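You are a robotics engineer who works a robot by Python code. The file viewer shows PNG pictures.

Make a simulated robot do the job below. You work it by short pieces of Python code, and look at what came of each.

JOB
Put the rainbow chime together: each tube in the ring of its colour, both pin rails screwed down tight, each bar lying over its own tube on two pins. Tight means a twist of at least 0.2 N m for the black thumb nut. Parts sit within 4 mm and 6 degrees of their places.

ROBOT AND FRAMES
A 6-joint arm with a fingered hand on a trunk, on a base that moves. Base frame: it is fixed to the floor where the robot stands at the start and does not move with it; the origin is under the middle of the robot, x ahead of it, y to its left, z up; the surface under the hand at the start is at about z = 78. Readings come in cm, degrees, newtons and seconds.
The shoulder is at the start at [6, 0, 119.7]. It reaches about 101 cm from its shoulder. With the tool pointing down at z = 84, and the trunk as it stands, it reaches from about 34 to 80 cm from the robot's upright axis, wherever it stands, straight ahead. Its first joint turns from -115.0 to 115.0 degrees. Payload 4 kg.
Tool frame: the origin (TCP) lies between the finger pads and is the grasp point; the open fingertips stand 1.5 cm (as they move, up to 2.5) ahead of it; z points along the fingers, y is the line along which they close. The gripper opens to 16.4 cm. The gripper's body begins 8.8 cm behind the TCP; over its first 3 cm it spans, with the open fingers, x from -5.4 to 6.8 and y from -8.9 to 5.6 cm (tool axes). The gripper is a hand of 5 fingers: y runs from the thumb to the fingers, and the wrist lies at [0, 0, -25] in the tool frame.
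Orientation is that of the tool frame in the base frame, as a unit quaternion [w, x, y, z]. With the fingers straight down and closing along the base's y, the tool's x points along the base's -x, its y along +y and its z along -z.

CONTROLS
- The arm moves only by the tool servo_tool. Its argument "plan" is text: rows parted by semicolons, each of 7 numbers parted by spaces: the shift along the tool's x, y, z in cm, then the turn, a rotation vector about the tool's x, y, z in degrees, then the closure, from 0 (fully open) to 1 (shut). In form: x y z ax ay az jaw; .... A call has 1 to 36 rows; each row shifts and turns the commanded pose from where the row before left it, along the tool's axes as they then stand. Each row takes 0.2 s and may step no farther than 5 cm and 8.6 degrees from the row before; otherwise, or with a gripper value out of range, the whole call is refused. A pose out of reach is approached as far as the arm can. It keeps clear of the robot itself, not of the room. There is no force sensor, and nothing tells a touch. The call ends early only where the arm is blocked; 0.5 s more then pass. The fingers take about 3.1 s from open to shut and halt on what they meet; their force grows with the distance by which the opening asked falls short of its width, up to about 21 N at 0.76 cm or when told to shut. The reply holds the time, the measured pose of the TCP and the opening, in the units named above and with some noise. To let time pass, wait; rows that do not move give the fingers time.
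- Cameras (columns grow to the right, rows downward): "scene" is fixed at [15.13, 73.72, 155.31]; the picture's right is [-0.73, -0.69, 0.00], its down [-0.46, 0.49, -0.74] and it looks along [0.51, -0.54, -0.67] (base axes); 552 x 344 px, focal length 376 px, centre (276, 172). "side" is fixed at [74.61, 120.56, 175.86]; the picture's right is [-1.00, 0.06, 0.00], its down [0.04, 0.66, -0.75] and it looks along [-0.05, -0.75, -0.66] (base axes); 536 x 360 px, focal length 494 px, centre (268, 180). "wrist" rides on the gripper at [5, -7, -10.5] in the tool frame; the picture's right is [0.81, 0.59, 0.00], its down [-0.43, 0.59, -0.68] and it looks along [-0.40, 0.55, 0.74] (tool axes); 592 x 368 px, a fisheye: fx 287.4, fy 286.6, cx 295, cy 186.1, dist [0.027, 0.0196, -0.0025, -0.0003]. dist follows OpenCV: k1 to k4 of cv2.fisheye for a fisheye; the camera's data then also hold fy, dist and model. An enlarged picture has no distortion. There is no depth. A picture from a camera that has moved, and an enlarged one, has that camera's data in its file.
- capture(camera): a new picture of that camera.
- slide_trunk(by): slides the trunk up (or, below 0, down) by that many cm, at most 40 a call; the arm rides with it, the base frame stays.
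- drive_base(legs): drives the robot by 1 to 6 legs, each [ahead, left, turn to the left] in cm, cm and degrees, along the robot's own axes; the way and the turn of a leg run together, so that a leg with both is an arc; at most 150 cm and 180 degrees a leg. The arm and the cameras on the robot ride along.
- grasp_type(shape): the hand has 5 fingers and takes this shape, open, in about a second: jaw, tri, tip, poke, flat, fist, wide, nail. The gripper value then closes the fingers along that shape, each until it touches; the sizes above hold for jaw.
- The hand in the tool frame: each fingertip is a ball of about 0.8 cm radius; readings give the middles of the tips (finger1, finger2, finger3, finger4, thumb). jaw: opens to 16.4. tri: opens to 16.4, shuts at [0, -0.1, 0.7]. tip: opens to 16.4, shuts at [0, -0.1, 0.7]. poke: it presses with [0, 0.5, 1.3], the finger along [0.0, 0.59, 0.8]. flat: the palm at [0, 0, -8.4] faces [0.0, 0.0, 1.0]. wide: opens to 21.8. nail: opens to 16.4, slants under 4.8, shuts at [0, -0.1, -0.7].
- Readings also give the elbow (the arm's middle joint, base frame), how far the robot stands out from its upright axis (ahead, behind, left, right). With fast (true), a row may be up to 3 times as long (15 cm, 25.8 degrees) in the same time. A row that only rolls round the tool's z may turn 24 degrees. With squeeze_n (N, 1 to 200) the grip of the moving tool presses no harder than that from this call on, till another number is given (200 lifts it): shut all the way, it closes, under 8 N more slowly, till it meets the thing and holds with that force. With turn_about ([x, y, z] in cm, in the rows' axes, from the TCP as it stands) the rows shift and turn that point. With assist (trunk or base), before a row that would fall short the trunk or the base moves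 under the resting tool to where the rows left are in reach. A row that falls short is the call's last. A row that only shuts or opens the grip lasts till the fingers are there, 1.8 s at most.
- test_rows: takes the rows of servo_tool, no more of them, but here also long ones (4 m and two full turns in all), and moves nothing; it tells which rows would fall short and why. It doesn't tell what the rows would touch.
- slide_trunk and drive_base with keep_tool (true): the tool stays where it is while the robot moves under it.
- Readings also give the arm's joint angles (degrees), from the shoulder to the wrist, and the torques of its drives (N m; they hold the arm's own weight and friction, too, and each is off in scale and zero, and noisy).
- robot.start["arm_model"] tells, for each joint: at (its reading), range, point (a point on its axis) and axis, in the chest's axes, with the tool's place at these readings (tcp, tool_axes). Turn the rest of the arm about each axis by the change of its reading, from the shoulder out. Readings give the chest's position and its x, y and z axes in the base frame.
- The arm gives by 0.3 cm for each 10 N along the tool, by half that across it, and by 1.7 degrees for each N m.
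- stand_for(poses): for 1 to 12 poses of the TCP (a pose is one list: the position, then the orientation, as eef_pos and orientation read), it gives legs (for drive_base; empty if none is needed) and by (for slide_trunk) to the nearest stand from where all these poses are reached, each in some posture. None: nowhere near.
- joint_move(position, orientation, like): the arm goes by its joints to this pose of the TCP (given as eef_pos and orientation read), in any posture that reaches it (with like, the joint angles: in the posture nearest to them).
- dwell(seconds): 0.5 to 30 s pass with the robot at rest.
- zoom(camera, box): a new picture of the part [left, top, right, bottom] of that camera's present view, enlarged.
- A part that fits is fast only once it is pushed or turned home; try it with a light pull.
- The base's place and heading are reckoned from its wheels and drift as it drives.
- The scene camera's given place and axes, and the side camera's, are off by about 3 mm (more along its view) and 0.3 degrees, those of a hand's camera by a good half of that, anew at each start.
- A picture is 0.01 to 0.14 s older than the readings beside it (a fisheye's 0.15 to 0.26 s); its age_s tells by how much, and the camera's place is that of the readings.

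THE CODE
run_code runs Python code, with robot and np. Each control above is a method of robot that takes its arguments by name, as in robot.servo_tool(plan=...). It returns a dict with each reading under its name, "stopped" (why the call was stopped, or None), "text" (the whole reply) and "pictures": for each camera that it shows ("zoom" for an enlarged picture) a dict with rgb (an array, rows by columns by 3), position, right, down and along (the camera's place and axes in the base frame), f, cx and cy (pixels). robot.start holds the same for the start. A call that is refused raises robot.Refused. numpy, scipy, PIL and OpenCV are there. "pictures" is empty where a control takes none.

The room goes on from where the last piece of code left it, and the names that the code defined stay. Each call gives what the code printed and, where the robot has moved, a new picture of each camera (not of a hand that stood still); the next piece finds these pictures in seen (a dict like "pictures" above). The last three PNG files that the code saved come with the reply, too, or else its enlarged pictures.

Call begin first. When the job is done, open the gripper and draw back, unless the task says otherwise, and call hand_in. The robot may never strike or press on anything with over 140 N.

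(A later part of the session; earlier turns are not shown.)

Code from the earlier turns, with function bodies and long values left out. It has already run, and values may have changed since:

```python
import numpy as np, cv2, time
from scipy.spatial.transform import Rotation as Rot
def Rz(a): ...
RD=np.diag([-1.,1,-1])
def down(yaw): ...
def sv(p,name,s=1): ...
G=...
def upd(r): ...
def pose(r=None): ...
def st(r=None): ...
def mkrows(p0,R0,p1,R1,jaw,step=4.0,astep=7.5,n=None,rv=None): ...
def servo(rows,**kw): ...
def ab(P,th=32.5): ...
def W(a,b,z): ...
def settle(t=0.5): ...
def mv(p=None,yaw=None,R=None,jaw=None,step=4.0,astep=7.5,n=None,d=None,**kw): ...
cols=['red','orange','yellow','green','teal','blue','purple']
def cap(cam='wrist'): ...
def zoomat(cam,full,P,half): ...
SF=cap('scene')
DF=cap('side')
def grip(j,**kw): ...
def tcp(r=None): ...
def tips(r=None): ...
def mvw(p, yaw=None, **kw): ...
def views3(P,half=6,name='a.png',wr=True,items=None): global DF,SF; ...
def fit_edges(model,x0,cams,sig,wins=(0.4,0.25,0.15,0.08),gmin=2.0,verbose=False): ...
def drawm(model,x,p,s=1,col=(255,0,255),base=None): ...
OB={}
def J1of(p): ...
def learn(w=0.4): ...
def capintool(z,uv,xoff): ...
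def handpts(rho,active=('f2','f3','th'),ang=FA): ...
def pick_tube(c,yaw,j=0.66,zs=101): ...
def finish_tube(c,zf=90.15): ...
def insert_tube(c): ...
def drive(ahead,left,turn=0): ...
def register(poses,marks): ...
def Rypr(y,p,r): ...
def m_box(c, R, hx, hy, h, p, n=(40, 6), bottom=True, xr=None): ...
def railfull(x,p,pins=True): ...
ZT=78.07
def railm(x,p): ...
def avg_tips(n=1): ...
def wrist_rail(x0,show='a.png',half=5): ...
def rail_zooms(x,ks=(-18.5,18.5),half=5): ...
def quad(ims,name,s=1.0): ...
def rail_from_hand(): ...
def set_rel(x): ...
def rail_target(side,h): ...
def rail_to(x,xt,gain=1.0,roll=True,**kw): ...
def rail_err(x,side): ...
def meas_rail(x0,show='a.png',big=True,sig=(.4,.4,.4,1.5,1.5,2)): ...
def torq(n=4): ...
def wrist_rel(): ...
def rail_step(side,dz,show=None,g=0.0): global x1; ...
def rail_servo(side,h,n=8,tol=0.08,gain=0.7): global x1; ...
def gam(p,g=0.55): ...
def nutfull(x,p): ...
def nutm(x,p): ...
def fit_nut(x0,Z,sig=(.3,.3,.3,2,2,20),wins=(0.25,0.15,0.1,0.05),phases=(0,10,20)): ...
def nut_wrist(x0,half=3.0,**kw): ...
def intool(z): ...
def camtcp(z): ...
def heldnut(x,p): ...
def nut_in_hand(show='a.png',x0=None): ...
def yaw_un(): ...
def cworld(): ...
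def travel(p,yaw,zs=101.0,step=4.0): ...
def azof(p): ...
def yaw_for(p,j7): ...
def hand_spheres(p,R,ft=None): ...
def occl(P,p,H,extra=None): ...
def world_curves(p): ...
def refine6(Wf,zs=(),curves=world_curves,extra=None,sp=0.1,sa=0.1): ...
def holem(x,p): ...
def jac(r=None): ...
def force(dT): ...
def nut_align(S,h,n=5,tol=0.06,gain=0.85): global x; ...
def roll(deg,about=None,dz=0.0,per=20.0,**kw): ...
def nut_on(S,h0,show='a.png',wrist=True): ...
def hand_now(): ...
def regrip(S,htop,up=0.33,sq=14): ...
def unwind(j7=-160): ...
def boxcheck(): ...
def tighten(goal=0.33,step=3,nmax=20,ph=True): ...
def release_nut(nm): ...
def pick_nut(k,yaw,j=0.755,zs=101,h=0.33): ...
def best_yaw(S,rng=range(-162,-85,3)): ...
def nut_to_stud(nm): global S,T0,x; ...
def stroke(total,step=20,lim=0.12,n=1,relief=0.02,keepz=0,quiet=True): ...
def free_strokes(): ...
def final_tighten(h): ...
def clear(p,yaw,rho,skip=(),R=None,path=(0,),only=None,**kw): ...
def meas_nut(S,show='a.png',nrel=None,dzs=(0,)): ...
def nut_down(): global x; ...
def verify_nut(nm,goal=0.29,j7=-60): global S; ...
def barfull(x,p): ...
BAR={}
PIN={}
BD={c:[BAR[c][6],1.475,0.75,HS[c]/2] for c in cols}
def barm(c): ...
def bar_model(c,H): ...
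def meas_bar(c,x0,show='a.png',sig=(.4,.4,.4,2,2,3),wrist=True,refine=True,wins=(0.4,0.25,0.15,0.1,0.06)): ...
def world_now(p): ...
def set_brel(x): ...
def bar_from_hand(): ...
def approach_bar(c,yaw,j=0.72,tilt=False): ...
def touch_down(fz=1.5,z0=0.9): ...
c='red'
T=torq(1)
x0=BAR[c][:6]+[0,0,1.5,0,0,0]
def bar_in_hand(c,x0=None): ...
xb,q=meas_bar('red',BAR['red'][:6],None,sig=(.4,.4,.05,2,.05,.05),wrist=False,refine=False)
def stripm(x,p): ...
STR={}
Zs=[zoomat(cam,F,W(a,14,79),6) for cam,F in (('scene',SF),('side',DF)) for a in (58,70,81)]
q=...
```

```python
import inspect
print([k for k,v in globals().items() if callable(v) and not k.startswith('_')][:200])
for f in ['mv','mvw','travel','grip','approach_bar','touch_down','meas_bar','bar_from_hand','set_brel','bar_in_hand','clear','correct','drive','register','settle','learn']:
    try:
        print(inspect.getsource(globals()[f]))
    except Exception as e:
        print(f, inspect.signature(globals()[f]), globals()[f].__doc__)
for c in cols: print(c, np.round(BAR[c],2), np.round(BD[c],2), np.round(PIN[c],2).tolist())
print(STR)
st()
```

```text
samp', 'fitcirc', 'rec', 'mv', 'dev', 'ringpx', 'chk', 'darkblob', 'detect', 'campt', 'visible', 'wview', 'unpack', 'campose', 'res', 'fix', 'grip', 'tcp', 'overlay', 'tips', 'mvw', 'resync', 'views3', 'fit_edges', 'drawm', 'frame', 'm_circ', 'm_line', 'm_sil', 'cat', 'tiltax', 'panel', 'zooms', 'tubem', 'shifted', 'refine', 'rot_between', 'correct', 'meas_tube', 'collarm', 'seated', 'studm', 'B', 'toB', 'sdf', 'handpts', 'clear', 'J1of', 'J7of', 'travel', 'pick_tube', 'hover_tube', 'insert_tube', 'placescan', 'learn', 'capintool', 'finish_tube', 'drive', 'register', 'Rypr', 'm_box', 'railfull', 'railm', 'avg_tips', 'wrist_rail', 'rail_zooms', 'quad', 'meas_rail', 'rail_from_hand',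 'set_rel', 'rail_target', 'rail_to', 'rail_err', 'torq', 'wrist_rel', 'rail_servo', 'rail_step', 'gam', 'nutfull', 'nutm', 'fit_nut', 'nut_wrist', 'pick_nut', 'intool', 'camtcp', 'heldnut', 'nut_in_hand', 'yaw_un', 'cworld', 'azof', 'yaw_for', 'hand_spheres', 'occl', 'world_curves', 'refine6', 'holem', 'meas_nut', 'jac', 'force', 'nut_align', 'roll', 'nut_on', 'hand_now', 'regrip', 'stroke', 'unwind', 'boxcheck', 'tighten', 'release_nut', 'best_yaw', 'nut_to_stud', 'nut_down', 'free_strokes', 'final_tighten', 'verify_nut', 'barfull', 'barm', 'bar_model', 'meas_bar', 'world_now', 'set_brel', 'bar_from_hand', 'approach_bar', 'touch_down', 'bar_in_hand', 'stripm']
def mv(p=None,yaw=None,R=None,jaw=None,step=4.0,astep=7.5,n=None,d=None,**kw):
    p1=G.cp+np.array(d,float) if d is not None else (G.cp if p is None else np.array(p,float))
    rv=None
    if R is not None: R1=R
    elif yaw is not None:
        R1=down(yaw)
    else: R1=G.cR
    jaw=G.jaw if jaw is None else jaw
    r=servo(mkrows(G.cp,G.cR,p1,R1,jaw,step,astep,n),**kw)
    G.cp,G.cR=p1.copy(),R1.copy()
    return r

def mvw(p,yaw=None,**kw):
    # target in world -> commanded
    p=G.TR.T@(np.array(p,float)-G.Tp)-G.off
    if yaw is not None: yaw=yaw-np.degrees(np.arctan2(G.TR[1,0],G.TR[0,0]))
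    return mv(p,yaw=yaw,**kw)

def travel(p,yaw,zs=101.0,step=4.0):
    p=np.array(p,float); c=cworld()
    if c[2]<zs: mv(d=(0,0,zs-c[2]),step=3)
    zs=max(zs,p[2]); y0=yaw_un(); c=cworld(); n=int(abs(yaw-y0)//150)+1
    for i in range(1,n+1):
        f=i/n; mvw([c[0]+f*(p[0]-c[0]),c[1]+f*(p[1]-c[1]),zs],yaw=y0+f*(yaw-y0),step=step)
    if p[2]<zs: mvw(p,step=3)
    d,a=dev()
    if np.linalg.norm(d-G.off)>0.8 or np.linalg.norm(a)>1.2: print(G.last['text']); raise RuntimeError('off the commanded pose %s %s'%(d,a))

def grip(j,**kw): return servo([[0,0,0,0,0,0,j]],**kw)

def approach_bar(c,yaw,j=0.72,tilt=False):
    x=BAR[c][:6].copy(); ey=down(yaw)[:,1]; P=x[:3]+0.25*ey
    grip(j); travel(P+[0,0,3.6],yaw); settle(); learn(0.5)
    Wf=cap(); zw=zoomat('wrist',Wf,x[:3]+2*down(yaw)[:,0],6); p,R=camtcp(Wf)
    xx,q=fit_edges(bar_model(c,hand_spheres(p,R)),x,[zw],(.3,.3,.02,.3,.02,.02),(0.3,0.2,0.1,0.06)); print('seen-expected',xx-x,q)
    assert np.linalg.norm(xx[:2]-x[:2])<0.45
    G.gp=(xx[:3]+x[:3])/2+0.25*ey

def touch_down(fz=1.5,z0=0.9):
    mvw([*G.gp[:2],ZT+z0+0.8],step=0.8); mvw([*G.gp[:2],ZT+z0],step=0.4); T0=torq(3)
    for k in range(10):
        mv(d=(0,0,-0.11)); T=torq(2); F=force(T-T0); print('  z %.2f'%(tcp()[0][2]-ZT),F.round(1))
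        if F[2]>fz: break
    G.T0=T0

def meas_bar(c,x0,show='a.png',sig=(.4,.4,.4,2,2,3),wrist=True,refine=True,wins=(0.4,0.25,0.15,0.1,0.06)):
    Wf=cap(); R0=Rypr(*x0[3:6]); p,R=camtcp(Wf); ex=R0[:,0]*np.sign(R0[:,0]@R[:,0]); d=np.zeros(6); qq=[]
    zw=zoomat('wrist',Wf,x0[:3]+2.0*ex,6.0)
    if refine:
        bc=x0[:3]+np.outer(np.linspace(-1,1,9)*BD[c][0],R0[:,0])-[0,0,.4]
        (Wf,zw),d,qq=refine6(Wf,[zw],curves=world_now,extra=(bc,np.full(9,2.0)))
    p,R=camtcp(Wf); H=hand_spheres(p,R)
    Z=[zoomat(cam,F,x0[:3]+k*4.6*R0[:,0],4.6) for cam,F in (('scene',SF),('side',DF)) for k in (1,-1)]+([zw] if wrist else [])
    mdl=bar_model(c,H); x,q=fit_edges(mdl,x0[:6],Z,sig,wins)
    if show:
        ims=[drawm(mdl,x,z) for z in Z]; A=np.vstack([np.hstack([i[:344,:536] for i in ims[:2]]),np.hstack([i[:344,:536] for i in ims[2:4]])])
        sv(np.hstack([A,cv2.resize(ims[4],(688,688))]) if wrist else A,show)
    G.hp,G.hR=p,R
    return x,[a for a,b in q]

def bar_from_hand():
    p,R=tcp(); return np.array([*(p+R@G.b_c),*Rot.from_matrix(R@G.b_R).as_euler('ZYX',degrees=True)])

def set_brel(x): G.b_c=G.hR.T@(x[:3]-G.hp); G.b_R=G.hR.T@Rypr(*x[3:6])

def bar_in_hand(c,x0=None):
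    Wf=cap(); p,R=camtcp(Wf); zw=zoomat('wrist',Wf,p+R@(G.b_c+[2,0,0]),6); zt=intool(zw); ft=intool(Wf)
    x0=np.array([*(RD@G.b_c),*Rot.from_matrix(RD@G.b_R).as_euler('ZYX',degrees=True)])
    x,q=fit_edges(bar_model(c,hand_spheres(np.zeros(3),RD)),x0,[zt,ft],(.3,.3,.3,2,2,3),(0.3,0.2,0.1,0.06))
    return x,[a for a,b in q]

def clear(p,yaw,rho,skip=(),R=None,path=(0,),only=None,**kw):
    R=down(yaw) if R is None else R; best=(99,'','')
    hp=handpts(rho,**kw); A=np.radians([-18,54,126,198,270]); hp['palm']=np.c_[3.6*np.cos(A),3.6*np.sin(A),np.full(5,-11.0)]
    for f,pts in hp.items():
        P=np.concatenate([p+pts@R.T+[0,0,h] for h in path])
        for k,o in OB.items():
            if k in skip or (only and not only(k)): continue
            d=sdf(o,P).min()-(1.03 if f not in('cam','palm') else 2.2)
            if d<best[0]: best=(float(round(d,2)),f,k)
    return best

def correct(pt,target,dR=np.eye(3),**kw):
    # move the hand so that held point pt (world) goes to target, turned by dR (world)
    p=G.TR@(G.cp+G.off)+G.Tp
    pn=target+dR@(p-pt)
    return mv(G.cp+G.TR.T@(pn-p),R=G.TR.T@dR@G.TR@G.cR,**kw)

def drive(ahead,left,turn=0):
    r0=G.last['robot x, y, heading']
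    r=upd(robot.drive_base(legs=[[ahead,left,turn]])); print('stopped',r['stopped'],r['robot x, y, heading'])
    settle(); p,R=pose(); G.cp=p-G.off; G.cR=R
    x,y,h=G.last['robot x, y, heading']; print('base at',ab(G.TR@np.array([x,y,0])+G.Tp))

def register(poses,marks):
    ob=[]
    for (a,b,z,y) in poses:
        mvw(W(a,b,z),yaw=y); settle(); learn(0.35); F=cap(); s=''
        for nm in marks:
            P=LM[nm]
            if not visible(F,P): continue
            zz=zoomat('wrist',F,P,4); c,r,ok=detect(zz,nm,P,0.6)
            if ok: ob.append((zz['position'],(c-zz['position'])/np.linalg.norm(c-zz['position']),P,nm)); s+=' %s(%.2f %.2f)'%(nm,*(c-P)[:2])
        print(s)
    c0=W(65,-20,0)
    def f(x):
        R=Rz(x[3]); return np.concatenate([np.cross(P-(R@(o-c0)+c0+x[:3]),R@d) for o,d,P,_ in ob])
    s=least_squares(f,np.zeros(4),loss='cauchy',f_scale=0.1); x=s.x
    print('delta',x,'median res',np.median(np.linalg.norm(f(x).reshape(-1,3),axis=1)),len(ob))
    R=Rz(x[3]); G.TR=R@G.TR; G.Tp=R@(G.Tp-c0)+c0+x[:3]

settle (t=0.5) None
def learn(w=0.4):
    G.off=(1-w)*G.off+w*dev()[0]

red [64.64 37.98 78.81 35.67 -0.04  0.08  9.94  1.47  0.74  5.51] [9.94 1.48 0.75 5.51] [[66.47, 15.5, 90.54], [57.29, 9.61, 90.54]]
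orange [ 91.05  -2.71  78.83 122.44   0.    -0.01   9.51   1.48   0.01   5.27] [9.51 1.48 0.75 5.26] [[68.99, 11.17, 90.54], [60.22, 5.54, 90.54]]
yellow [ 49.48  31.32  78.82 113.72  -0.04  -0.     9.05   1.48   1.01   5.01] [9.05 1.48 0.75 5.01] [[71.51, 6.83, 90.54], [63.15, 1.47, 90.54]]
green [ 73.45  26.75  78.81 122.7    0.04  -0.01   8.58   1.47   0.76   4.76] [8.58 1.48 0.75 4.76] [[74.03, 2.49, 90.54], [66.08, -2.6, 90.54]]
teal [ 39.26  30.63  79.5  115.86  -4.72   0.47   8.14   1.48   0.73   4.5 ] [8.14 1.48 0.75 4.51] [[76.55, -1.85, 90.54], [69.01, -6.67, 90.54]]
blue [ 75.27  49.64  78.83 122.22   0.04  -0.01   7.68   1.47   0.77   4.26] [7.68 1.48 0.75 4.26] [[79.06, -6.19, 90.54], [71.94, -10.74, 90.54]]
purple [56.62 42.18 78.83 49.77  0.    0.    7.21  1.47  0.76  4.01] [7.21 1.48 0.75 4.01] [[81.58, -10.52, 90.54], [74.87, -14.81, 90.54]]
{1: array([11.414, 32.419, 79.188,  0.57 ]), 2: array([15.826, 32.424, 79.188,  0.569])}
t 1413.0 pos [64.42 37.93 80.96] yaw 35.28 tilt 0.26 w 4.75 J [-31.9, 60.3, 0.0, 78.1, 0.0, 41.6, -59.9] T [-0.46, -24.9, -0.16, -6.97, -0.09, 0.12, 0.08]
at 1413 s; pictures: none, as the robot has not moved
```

```python
a=robot.capture(camera='scene')['pictures']['scene']['rgb']; b=robot.capture(camera='side')['pictures']['side']['rgb']; w=robot.capture(camera='wrist')['pictures']['wrist']['rgb']
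sv(cv2.resize(a,None,fx=2,fy=2,interpolation=cv2.INTER_CUBIC),'a.png'); sv(cv2.resize(b,None,fx=2,fy=2,interpolation=cv2.INTER_CUBIC),'b.png'); sv(cv2.resize(w,None,fx=2,fy=2,interpolation=cv2.INTER_CUBIC),'c.png')
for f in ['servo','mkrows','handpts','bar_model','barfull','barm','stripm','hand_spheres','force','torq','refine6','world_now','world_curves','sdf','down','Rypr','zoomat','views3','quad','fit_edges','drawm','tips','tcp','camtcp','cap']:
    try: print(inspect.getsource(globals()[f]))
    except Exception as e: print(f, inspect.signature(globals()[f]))
for k,o in OB.items(): print(k,o[0],[np.round(x,2).tolist() for x in o[1:]])
print(G.last['text'])
```

```text
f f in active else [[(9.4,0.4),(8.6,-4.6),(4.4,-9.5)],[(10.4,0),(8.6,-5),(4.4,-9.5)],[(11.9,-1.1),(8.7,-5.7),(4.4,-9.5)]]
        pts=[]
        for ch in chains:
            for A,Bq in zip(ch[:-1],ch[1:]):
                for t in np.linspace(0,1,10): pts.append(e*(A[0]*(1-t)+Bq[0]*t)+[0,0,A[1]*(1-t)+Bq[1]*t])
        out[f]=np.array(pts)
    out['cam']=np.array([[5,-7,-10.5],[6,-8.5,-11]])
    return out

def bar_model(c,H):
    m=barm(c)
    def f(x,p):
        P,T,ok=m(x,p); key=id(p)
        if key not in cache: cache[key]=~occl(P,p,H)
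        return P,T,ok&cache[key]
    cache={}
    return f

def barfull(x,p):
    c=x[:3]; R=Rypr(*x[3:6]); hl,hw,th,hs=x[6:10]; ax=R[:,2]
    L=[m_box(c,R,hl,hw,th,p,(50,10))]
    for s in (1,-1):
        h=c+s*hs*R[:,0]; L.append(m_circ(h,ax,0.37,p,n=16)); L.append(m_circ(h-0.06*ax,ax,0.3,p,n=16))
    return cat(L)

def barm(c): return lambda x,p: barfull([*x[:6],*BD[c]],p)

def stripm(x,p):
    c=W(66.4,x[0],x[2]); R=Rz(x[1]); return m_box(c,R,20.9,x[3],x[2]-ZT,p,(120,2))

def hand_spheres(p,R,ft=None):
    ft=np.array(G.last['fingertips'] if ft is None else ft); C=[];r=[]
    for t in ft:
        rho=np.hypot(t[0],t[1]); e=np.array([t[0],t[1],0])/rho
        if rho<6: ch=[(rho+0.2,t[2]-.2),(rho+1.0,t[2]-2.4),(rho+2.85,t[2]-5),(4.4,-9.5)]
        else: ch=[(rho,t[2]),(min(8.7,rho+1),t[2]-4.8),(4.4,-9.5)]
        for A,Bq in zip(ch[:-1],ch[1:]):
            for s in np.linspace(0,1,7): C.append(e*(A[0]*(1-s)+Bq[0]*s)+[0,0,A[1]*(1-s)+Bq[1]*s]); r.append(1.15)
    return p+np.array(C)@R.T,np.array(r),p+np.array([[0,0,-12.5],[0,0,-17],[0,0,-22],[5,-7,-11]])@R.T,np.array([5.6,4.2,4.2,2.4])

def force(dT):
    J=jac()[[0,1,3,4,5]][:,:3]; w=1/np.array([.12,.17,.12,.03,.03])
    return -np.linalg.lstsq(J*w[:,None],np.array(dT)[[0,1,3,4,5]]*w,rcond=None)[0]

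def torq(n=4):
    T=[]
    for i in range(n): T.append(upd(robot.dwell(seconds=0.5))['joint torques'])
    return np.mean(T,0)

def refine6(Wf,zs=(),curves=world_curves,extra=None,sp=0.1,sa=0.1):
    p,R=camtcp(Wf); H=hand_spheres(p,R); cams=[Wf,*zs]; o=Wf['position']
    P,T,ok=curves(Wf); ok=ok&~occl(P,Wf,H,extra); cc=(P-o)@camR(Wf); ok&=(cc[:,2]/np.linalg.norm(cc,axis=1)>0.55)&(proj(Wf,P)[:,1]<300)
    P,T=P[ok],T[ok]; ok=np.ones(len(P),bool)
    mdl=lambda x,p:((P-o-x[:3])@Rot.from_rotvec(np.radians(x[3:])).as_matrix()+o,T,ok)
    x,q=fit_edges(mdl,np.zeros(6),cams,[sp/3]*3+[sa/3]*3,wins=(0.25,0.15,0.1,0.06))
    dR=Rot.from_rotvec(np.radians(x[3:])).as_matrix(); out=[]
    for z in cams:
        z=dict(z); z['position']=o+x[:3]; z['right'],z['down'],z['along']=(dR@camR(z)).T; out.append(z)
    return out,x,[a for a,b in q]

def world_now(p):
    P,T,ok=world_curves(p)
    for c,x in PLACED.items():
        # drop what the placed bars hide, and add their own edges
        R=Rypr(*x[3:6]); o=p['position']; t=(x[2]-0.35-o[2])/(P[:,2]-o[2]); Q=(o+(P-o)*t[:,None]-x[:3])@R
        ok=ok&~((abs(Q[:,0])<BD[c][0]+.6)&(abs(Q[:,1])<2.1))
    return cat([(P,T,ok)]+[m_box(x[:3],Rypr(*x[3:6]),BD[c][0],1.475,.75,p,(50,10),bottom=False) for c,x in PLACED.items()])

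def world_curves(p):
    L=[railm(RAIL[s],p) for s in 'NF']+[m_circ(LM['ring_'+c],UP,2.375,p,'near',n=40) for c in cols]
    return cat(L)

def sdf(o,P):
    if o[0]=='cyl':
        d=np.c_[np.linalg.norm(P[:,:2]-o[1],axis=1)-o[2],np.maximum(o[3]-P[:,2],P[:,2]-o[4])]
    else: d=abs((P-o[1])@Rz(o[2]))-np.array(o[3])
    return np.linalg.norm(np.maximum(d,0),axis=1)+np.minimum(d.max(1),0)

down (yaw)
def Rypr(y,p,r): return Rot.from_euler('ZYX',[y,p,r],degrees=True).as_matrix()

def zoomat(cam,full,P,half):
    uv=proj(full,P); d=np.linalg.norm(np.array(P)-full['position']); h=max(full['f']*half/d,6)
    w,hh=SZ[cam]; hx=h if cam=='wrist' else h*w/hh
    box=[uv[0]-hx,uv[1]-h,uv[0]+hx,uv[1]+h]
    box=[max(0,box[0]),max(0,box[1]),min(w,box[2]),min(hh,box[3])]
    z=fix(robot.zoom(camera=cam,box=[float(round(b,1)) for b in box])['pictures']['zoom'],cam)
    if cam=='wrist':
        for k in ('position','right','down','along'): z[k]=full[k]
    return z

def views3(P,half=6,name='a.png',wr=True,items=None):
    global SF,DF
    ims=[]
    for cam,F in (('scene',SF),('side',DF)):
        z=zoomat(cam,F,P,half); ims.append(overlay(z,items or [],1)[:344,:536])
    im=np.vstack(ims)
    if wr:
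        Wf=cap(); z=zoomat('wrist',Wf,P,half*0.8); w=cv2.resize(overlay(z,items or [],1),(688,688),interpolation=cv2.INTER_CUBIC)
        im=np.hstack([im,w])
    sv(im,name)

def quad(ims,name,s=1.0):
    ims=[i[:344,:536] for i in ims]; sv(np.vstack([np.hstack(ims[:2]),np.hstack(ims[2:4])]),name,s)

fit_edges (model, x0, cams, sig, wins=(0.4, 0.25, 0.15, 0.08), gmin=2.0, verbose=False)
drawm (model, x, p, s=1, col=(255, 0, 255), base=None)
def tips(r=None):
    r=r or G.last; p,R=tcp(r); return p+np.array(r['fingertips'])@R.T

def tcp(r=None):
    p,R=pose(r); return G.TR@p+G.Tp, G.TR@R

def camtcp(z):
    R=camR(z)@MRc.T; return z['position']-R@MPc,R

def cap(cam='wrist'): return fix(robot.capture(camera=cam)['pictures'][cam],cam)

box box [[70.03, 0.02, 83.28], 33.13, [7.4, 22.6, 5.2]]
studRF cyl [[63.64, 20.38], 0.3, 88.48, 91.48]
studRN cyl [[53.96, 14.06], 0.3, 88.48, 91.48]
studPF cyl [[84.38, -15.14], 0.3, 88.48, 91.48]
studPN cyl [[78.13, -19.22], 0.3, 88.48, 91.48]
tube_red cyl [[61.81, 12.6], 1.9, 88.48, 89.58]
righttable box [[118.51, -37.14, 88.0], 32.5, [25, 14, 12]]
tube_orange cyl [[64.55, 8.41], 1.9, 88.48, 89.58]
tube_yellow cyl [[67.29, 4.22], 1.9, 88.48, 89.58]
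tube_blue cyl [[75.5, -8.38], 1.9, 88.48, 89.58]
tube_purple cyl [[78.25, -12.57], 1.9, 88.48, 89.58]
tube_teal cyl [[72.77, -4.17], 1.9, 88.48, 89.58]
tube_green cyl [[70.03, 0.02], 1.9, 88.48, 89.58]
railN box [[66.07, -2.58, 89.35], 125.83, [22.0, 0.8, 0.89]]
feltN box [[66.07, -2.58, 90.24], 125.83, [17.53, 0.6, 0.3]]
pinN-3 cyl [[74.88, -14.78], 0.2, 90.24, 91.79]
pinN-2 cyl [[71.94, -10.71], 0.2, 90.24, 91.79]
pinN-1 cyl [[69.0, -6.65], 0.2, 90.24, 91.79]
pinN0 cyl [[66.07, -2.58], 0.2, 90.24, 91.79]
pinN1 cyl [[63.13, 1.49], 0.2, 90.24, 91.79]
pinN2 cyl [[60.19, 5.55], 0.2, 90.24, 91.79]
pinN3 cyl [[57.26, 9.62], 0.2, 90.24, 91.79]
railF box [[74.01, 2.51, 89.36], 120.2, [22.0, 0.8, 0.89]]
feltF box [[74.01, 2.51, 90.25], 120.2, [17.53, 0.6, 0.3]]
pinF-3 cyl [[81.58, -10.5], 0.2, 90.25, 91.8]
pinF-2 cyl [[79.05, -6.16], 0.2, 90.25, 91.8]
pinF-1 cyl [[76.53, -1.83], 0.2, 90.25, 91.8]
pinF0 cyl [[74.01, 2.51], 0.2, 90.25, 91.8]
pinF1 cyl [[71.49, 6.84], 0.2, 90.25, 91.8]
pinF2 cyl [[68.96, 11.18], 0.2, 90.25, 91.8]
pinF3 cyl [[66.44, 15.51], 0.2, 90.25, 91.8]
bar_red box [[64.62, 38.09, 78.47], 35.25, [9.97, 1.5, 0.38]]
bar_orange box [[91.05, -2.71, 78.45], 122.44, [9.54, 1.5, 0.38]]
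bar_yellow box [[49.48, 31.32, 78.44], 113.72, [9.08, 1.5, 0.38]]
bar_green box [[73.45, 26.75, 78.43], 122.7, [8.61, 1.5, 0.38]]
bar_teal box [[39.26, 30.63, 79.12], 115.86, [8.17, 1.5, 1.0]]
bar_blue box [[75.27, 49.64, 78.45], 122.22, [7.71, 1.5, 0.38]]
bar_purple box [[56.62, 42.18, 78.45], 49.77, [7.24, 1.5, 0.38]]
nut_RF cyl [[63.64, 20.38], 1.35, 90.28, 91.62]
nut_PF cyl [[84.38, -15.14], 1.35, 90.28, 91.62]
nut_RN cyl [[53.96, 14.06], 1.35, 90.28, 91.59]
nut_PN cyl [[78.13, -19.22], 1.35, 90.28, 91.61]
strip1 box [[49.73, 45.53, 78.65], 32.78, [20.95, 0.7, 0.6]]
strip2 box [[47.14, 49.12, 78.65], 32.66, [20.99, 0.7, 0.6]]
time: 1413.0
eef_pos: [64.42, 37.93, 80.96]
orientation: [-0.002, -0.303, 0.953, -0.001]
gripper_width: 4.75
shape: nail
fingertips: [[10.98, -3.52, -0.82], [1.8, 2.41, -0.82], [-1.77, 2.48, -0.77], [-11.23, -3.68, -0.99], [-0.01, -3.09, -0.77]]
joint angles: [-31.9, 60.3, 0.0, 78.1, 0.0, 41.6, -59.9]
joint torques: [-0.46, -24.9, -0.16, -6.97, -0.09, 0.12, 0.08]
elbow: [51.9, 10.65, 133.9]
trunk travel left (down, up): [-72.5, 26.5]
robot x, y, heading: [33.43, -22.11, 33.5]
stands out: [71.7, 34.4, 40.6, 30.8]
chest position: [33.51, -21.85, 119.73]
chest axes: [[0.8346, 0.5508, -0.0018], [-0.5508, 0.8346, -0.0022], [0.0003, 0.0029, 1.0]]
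at 1413 s; pictures: a.png, b.png, c.png
```

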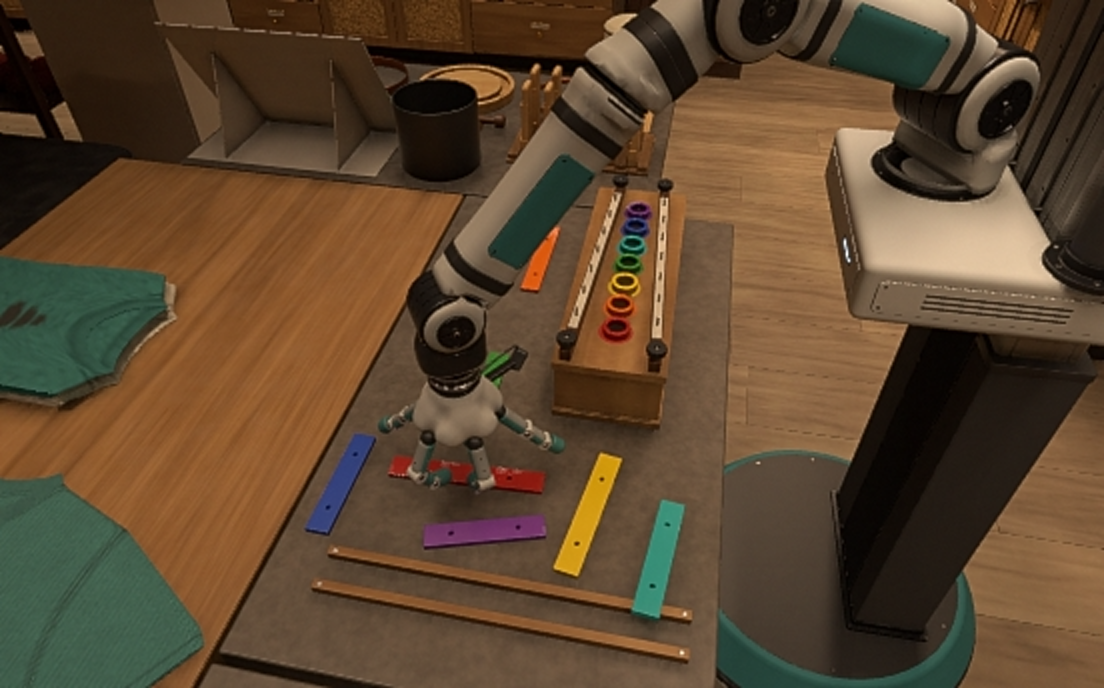

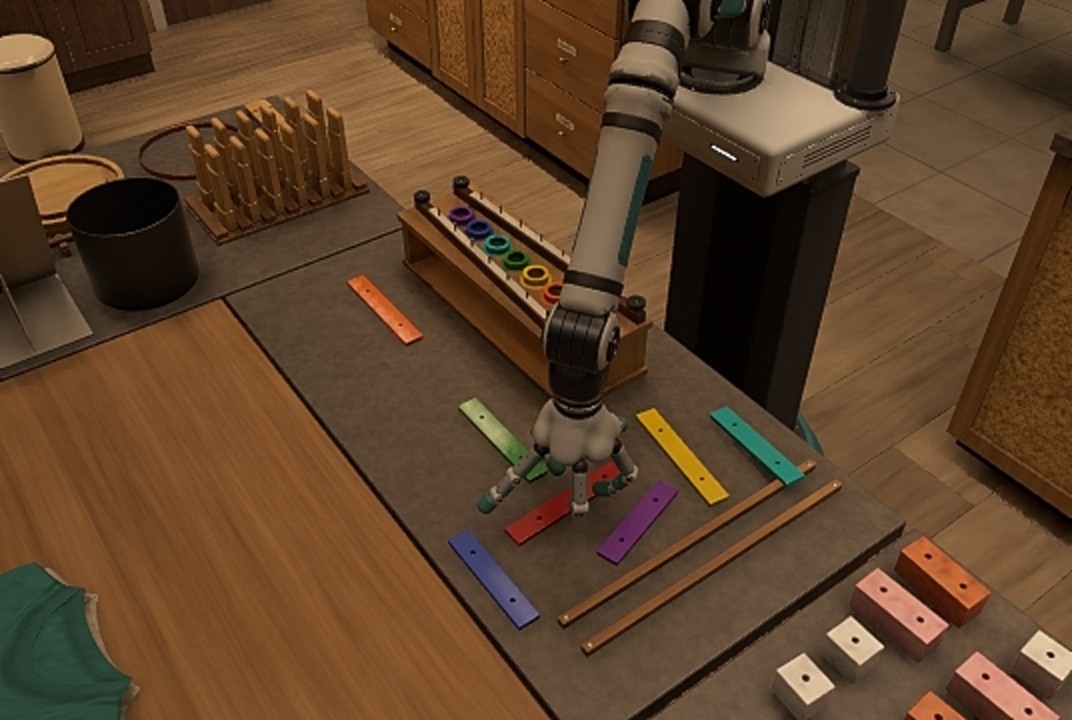

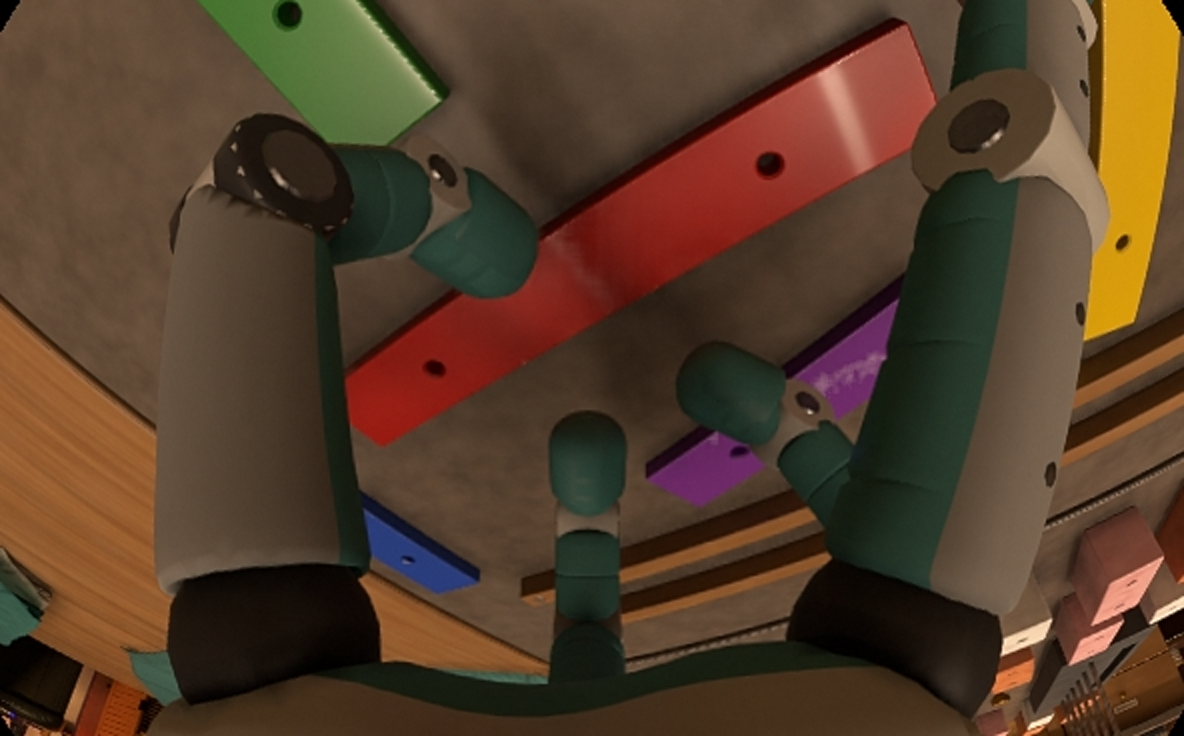

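```python
def nail_lift(c,yaw,fz=2.5,h=2.0,j=0.72):
    approach_bar(c,yaw,j); touch_down(fz)
    grip(1.0,squeeze_n=5); G.jaw=1.0
    mv(d=(0,0,h),step=0.7)
    print('w',G.last['gripper_width'],G.last['fingertips'])
x=BAR['red']
nail_lift('red',35.6)
G.b_c=np.array([0,-0.25,-0.7]); G.b_R=down(0).T
ST=W(74,11.41,79.19)
ey=down(32.42)[:,1]
mvw([*(ST+0.25*ey)[:2],ZT+2.0],yaw=32.42,step=2.0)
mvw([*(ST+0.25*ey)[:2],79.19+0.45],step=0.5)
x0=bar_from_hand(); x,q=meas_bar('red',x0,refine=False,sig=(.4,.4,.4,2,2,8)); print(x0,x,q,ab(x[:3])); st()
```

```text
seen-expected [-0.08   0.024  0.005 -0.088  0.    -0.004] [(121, 304)]
  z 0.91 [-0.1  0.1 -0. ]
  z 0.88 [-0.  0. -0.]
  z 0.60 [-0.1  0.1 -0. ]
  z 0.48 [-0.   0.1 -0. ]
  z 0.46 [-0.1 -0.   0.3]
  z 0.28 [ 0.   0.  -0.2]
  z 0.18 [-0.   0.  -0.1]
  z 0.05 [ 0.  -0.   0.1]
  z -0.01 [0.1 0.8 2.8]
w 2.4 [[10.89, -3.5, -0.74], [1.19, 1.56, -0.73], [-1.05, 1.53, -0.74], [-11.05, -3.52, -0.92], [-0.02, -2.03, -0.75]]
[56.332 49.703 80.317 32.256 -0.079 -0.142] [56.298 49.637 80.244 32.647 -0.417 -5.411] [25, 27, 26, 7, 43] [74.151 11.614]
t 1440.5 pos [56.21 49.8  79.56] yaw 32.05 tilt 0.16 w 0.01 J [-42.0, 76.0, 0.0, 48.3, -0.1, 55.7, -46.5] T [-0.23, -28.53, -0.13, -7.85, -0.11, 0.03, 0.05]
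at 1440 s; pictures: scene, wrist, side, a.png
```

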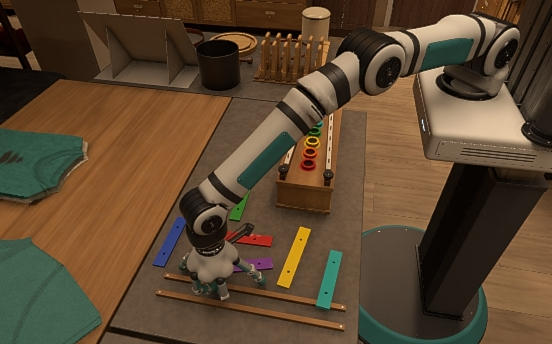

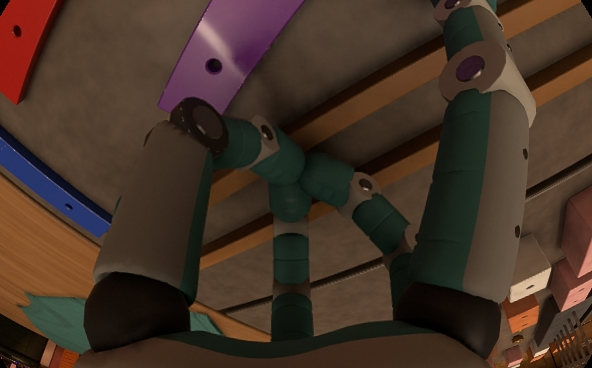

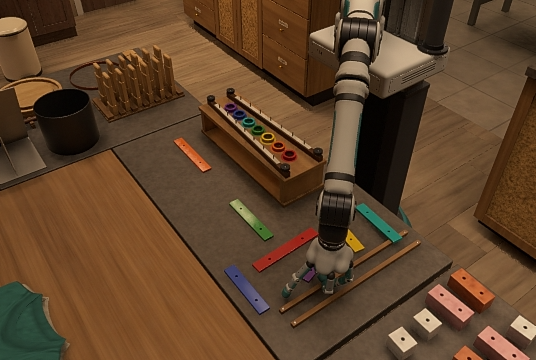

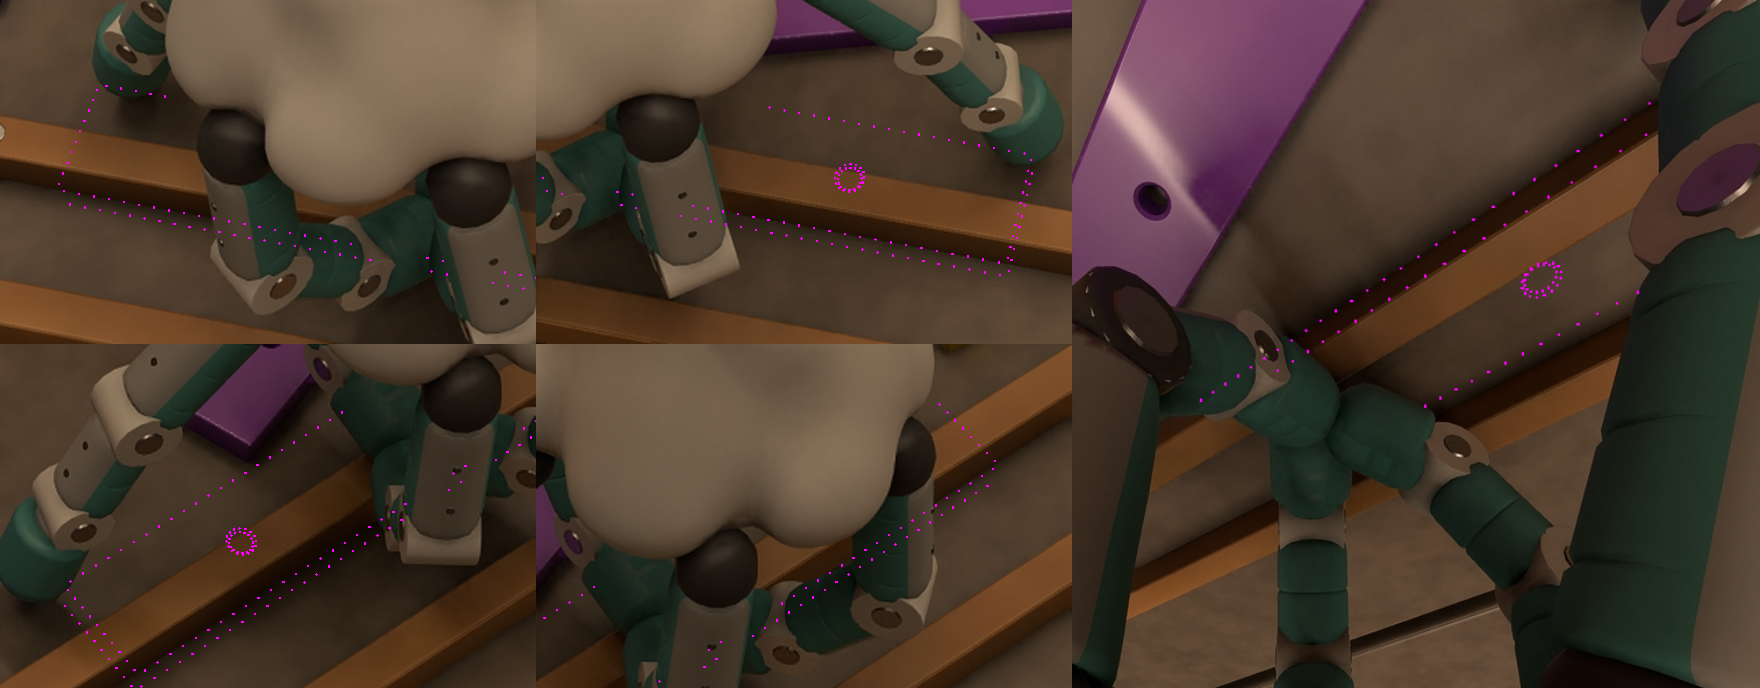

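```python
mv(d=(0,0,3.0),step=1.0); grip(0.72); print(G.jaw)
x0=BAR['red'][:6].copy()
x,q=meas_bar('red',x0,refine=False,wrist=False,sig=(.4,.4,.02,2,.02,.02)); print(x0,x,q)
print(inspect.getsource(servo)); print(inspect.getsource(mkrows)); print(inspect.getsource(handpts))
```

```text
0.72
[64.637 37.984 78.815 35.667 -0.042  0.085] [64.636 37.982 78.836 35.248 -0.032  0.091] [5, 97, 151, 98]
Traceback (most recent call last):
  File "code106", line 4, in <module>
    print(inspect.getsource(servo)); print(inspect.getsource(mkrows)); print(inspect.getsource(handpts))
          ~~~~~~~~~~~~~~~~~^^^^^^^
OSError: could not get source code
at 1443 s; pictures: scene, wrist, side, a.png
```

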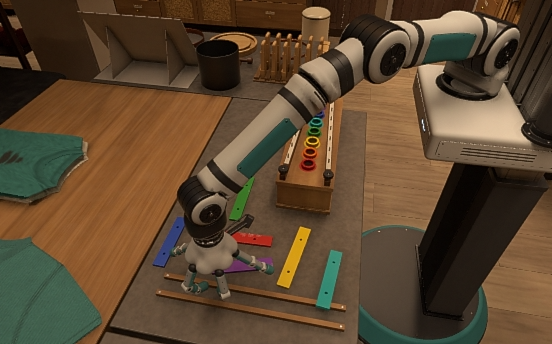

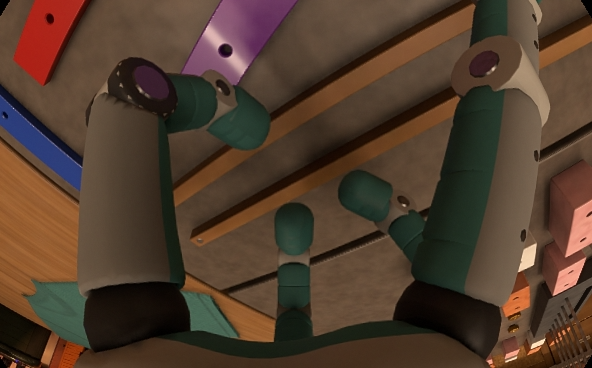

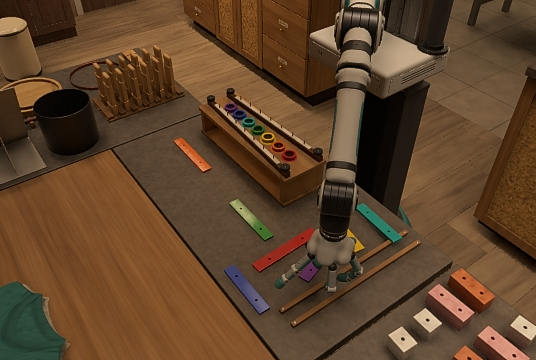

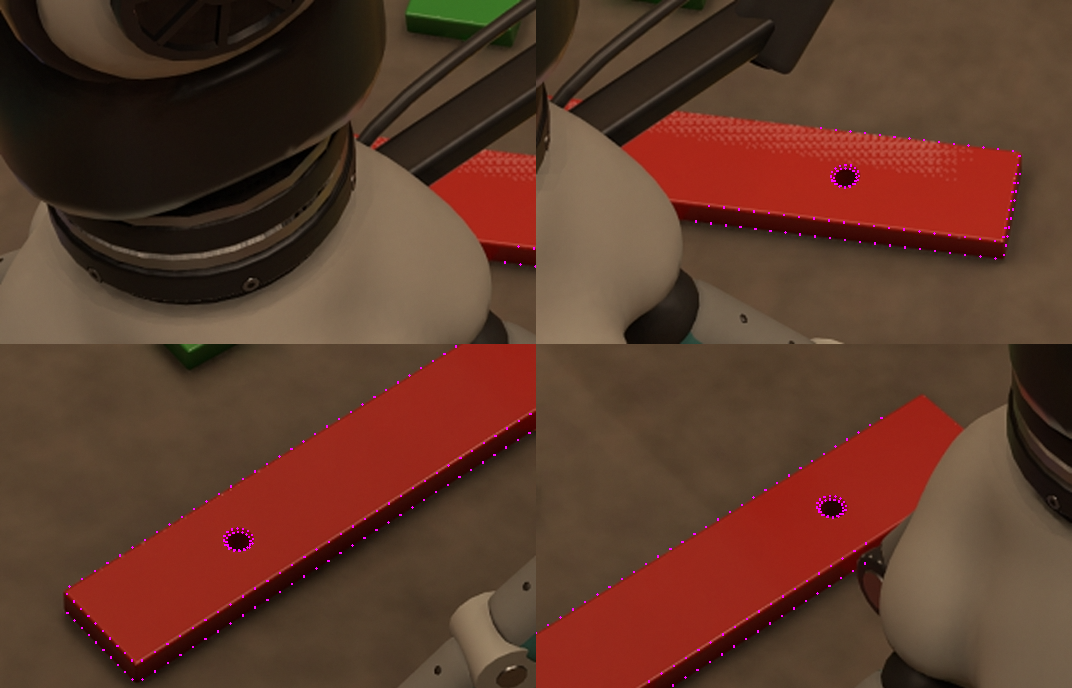

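```python
BAR['red'][:6]=[*x[:2],78.825,x[3],0,0]
def approach_low(c,yaw,j=0.72,zs=83.0):
    x=BAR[c][:6].copy(); ey=down(yaw)[:,1]; P=x[:3]+0.25*ey
    if abs(G.jaw-j)>0.01: grip(j)
    travel(P+[0,0,3.6],yaw,zs=zs); settle(); learn(0.5)
    Wf=cap(); zw=zoomat('wrist',Wf,x[:3]+2*down(yaw)[:,0],6); p,R=camtcp(Wf)
    xx,q=fit_edges(bar_model(c,hand_spheres(p,R)),x,[zw],(.3,.3,.02,.3,.02,.02),(0.3,0.2,0.1,0.06)); print('seen-expected',xx-x,q)
    assert np.linalg.norm(xx[:2]-x[:2])<0.45
    G.gp=(xx[:3]+x[:3])/2+0.25*ey
def ft(): 
    L=G.last; f=np.array(L['fingertips'])[[1,2,4]]; print('t',L['time'],'z %.2f'%(tcp()[0][2]-ZT),'w',L['gripper_width'],f.tolist(),'gap %.2f'%((f[0,1]+f[1,1])/2-f[2,1]-1.6),force(np.array(L['joint torques'])-G.T0).round(1))
approach_low('red',35.3); touch_down(2.5); ft()
grip(1.0,squeeze_n=5); ft()
for i in range(3): settle(); ft()
views3(tcp()[0],5)
```

```text
seen-expected [-0.054  0.071  0.007  0.03   0.001 -0.004] [(117, 304)]
  z 0.72 [-0.  -0.1  0.1]
  z 0.62 [-0.1 -0.   0.2]
  z 0.62 [-0.1 -0.1  0.2]
  z 0.37 [-0. -0.  0.]
  z 0.17 [-0.  -0.1  0.2]
  z 0.20 [-0.1  0.   0. ]
  z 0.20 [-0.1 -0.   0. ]
  z -0.02 [-0.4  0.3  1.6]
  z -0.03 [0.  0.  3.1]
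t 1463.2 z -0.03 w 4.74 [[1.89, 2.51, -0.81], [-1.82, 2.54, -0.82], [0.05, -3.11, -0.79]] gap 4.04 [0.  0.4 3. ]
t 1463.8 z -0.05 w 3.54 [[1.38, 2.02, -0.81], [-1.37, 2.0, -0.81], [0.02, -2.63, -0.83]] gap 3.04 [-0.2  0.3  2.8]
t 1464.4 z -0.06 w 3.2 [[1.34, 1.86, -0.76], [-1.26, 1.82, -0.76], [-0.09, -2.43, -0.82]] gap 2.67 [-0.3  0.5  3. ]
t 1464.9 z -0.01 w 3.18 [[1.34, 1.86, -0.76], [-1.31, 1.81, -0.73], [-0.09, -2.43, -0.82]] gap 2.67 [ 0.2 -0.5  3.8]
t 1465.4 z 0.20 w 3.15 [[1.34, 1.86, -0.76], [-1.31, 1.81, -0.73], [-0.09, -2.43, -0.82]] gap 2.67 [ 1.3 -0.6  5.4]
at 1465 s; pictures: scene, wrist, side, a.png
```

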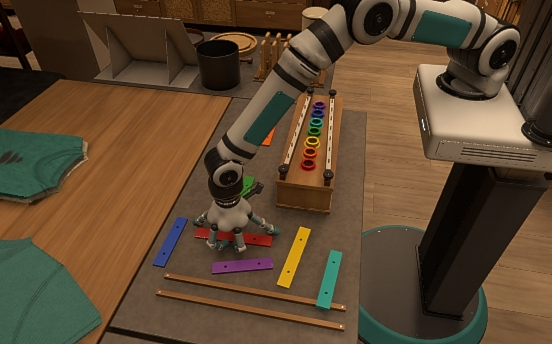

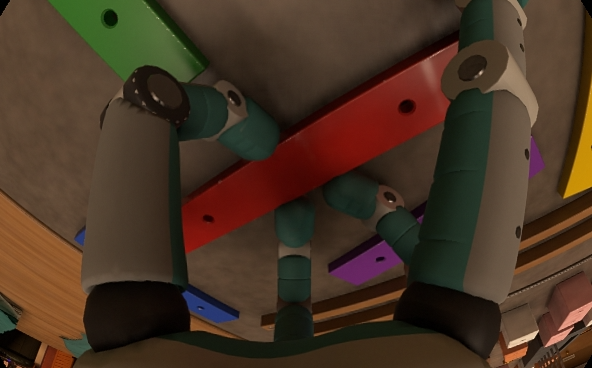

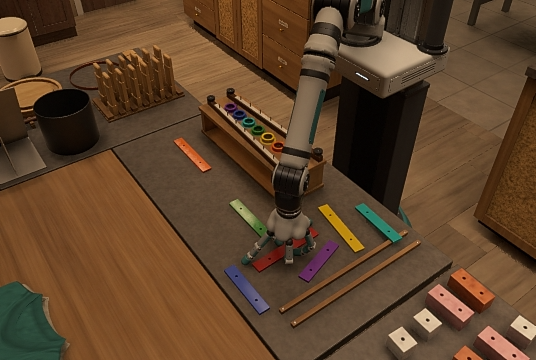

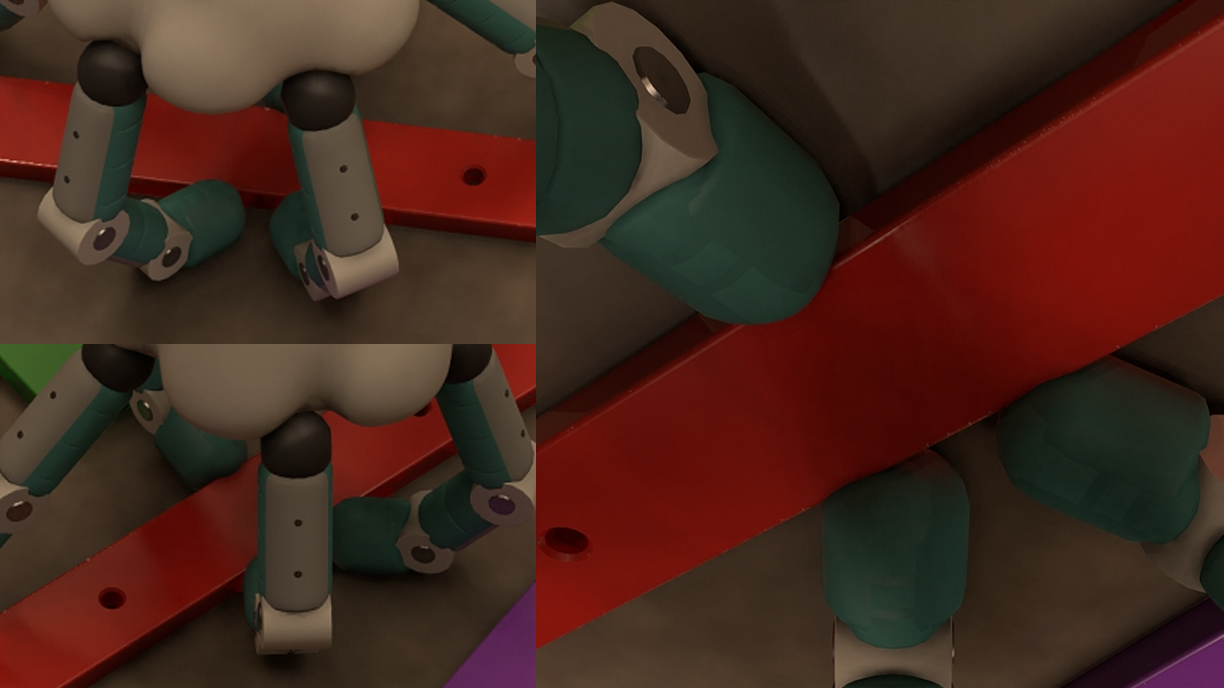

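```python
for i in range(4): settle(); ft()
print(G.last['text']); print(G.cp+G.off, pose()[0], G.off)
T=tips()
Z=[zoomat('scene',SF,T[1],2.2),zoomat('scene',SF,T[2],2.2),zoomat('side',DF,T[1],2.2),zoomat('side',DF,T[2],2.2)]
quad([z['rgb'] for z in Z],'a.png',1.3)
```

```text
t 1465.9 z 0.25 w 3.13 [[1.34, 1.86, -0.76], [-1.31, 1.81, -0.73], [-0.09, -2.43, -0.82]] gap 2.67 [ 1.3 -0.4  5.8]
t 1466.4 z 0.19 w 3.11 [[1.34, 1.86, -0.76], [-1.31, 1.81, -0.73], [-0.09, -2.43, -0.82]] gap 2.67 [ 1.5 -0.4  5.8]
t 1466.9 z 0.19 w 3.11 [[1.34, 1.86, -0.76], [-1.31, 1.81, -0.73], [-0.09, -2.43, -0.82]] gap 2.67 [ 1.5 -0.5  5.9]
t 1467.4 z 0.19 w 3.11 [[1.34, 1.86, -0.76], [-1.31, 1.81, -0.73], [-0.09, -2.43, -0.82]] gap 2.67 [ 1.5 -0.4  5.9]
time: 1467.4
eef_pos: [64.58, 38.2, 78.2]
orientation: [0.004, -0.298, 0.954, -0.004]
gripper_width: 3.11
shape: nail
fingertips: [[10.66, -3.48, -0.53], [1.34, 1.86, -0.76], [-1.31, 1.81, -0.73], [-10.41, -3.38, -0.33], [-0.09, -2.43, -0.82]]
joint angles: [-32.2, 64.1, 0.0, 75.6, -1.1, 40.2, -58.3]
joint torques: [-0.98, -21.82, -0.02, -4.96, 0.25, 0.21, 0.06]
elbow: [52.3, 11.54, 131.42]
trunk travel left (down, up): [-72.5, 26.5]
robot x, y, heading: [33.43, -22.11, 33.5]
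stands out: [71.1, 34.4, 40.1, 30.8]
chest position: [33.57, -22.04, 119.64]
chest axes: [[0.8346, 0.5508, -0.0015], [-0.5508, 0.8346, -0.0019], [0.0001, 0.0024, 1.0]]
[64.431 38.078 77.923] [64.58 38.2  78.2 ] [0.189 0.039 0.598]
at 1467 s; pictures: scene, wrist, side, a.png
```

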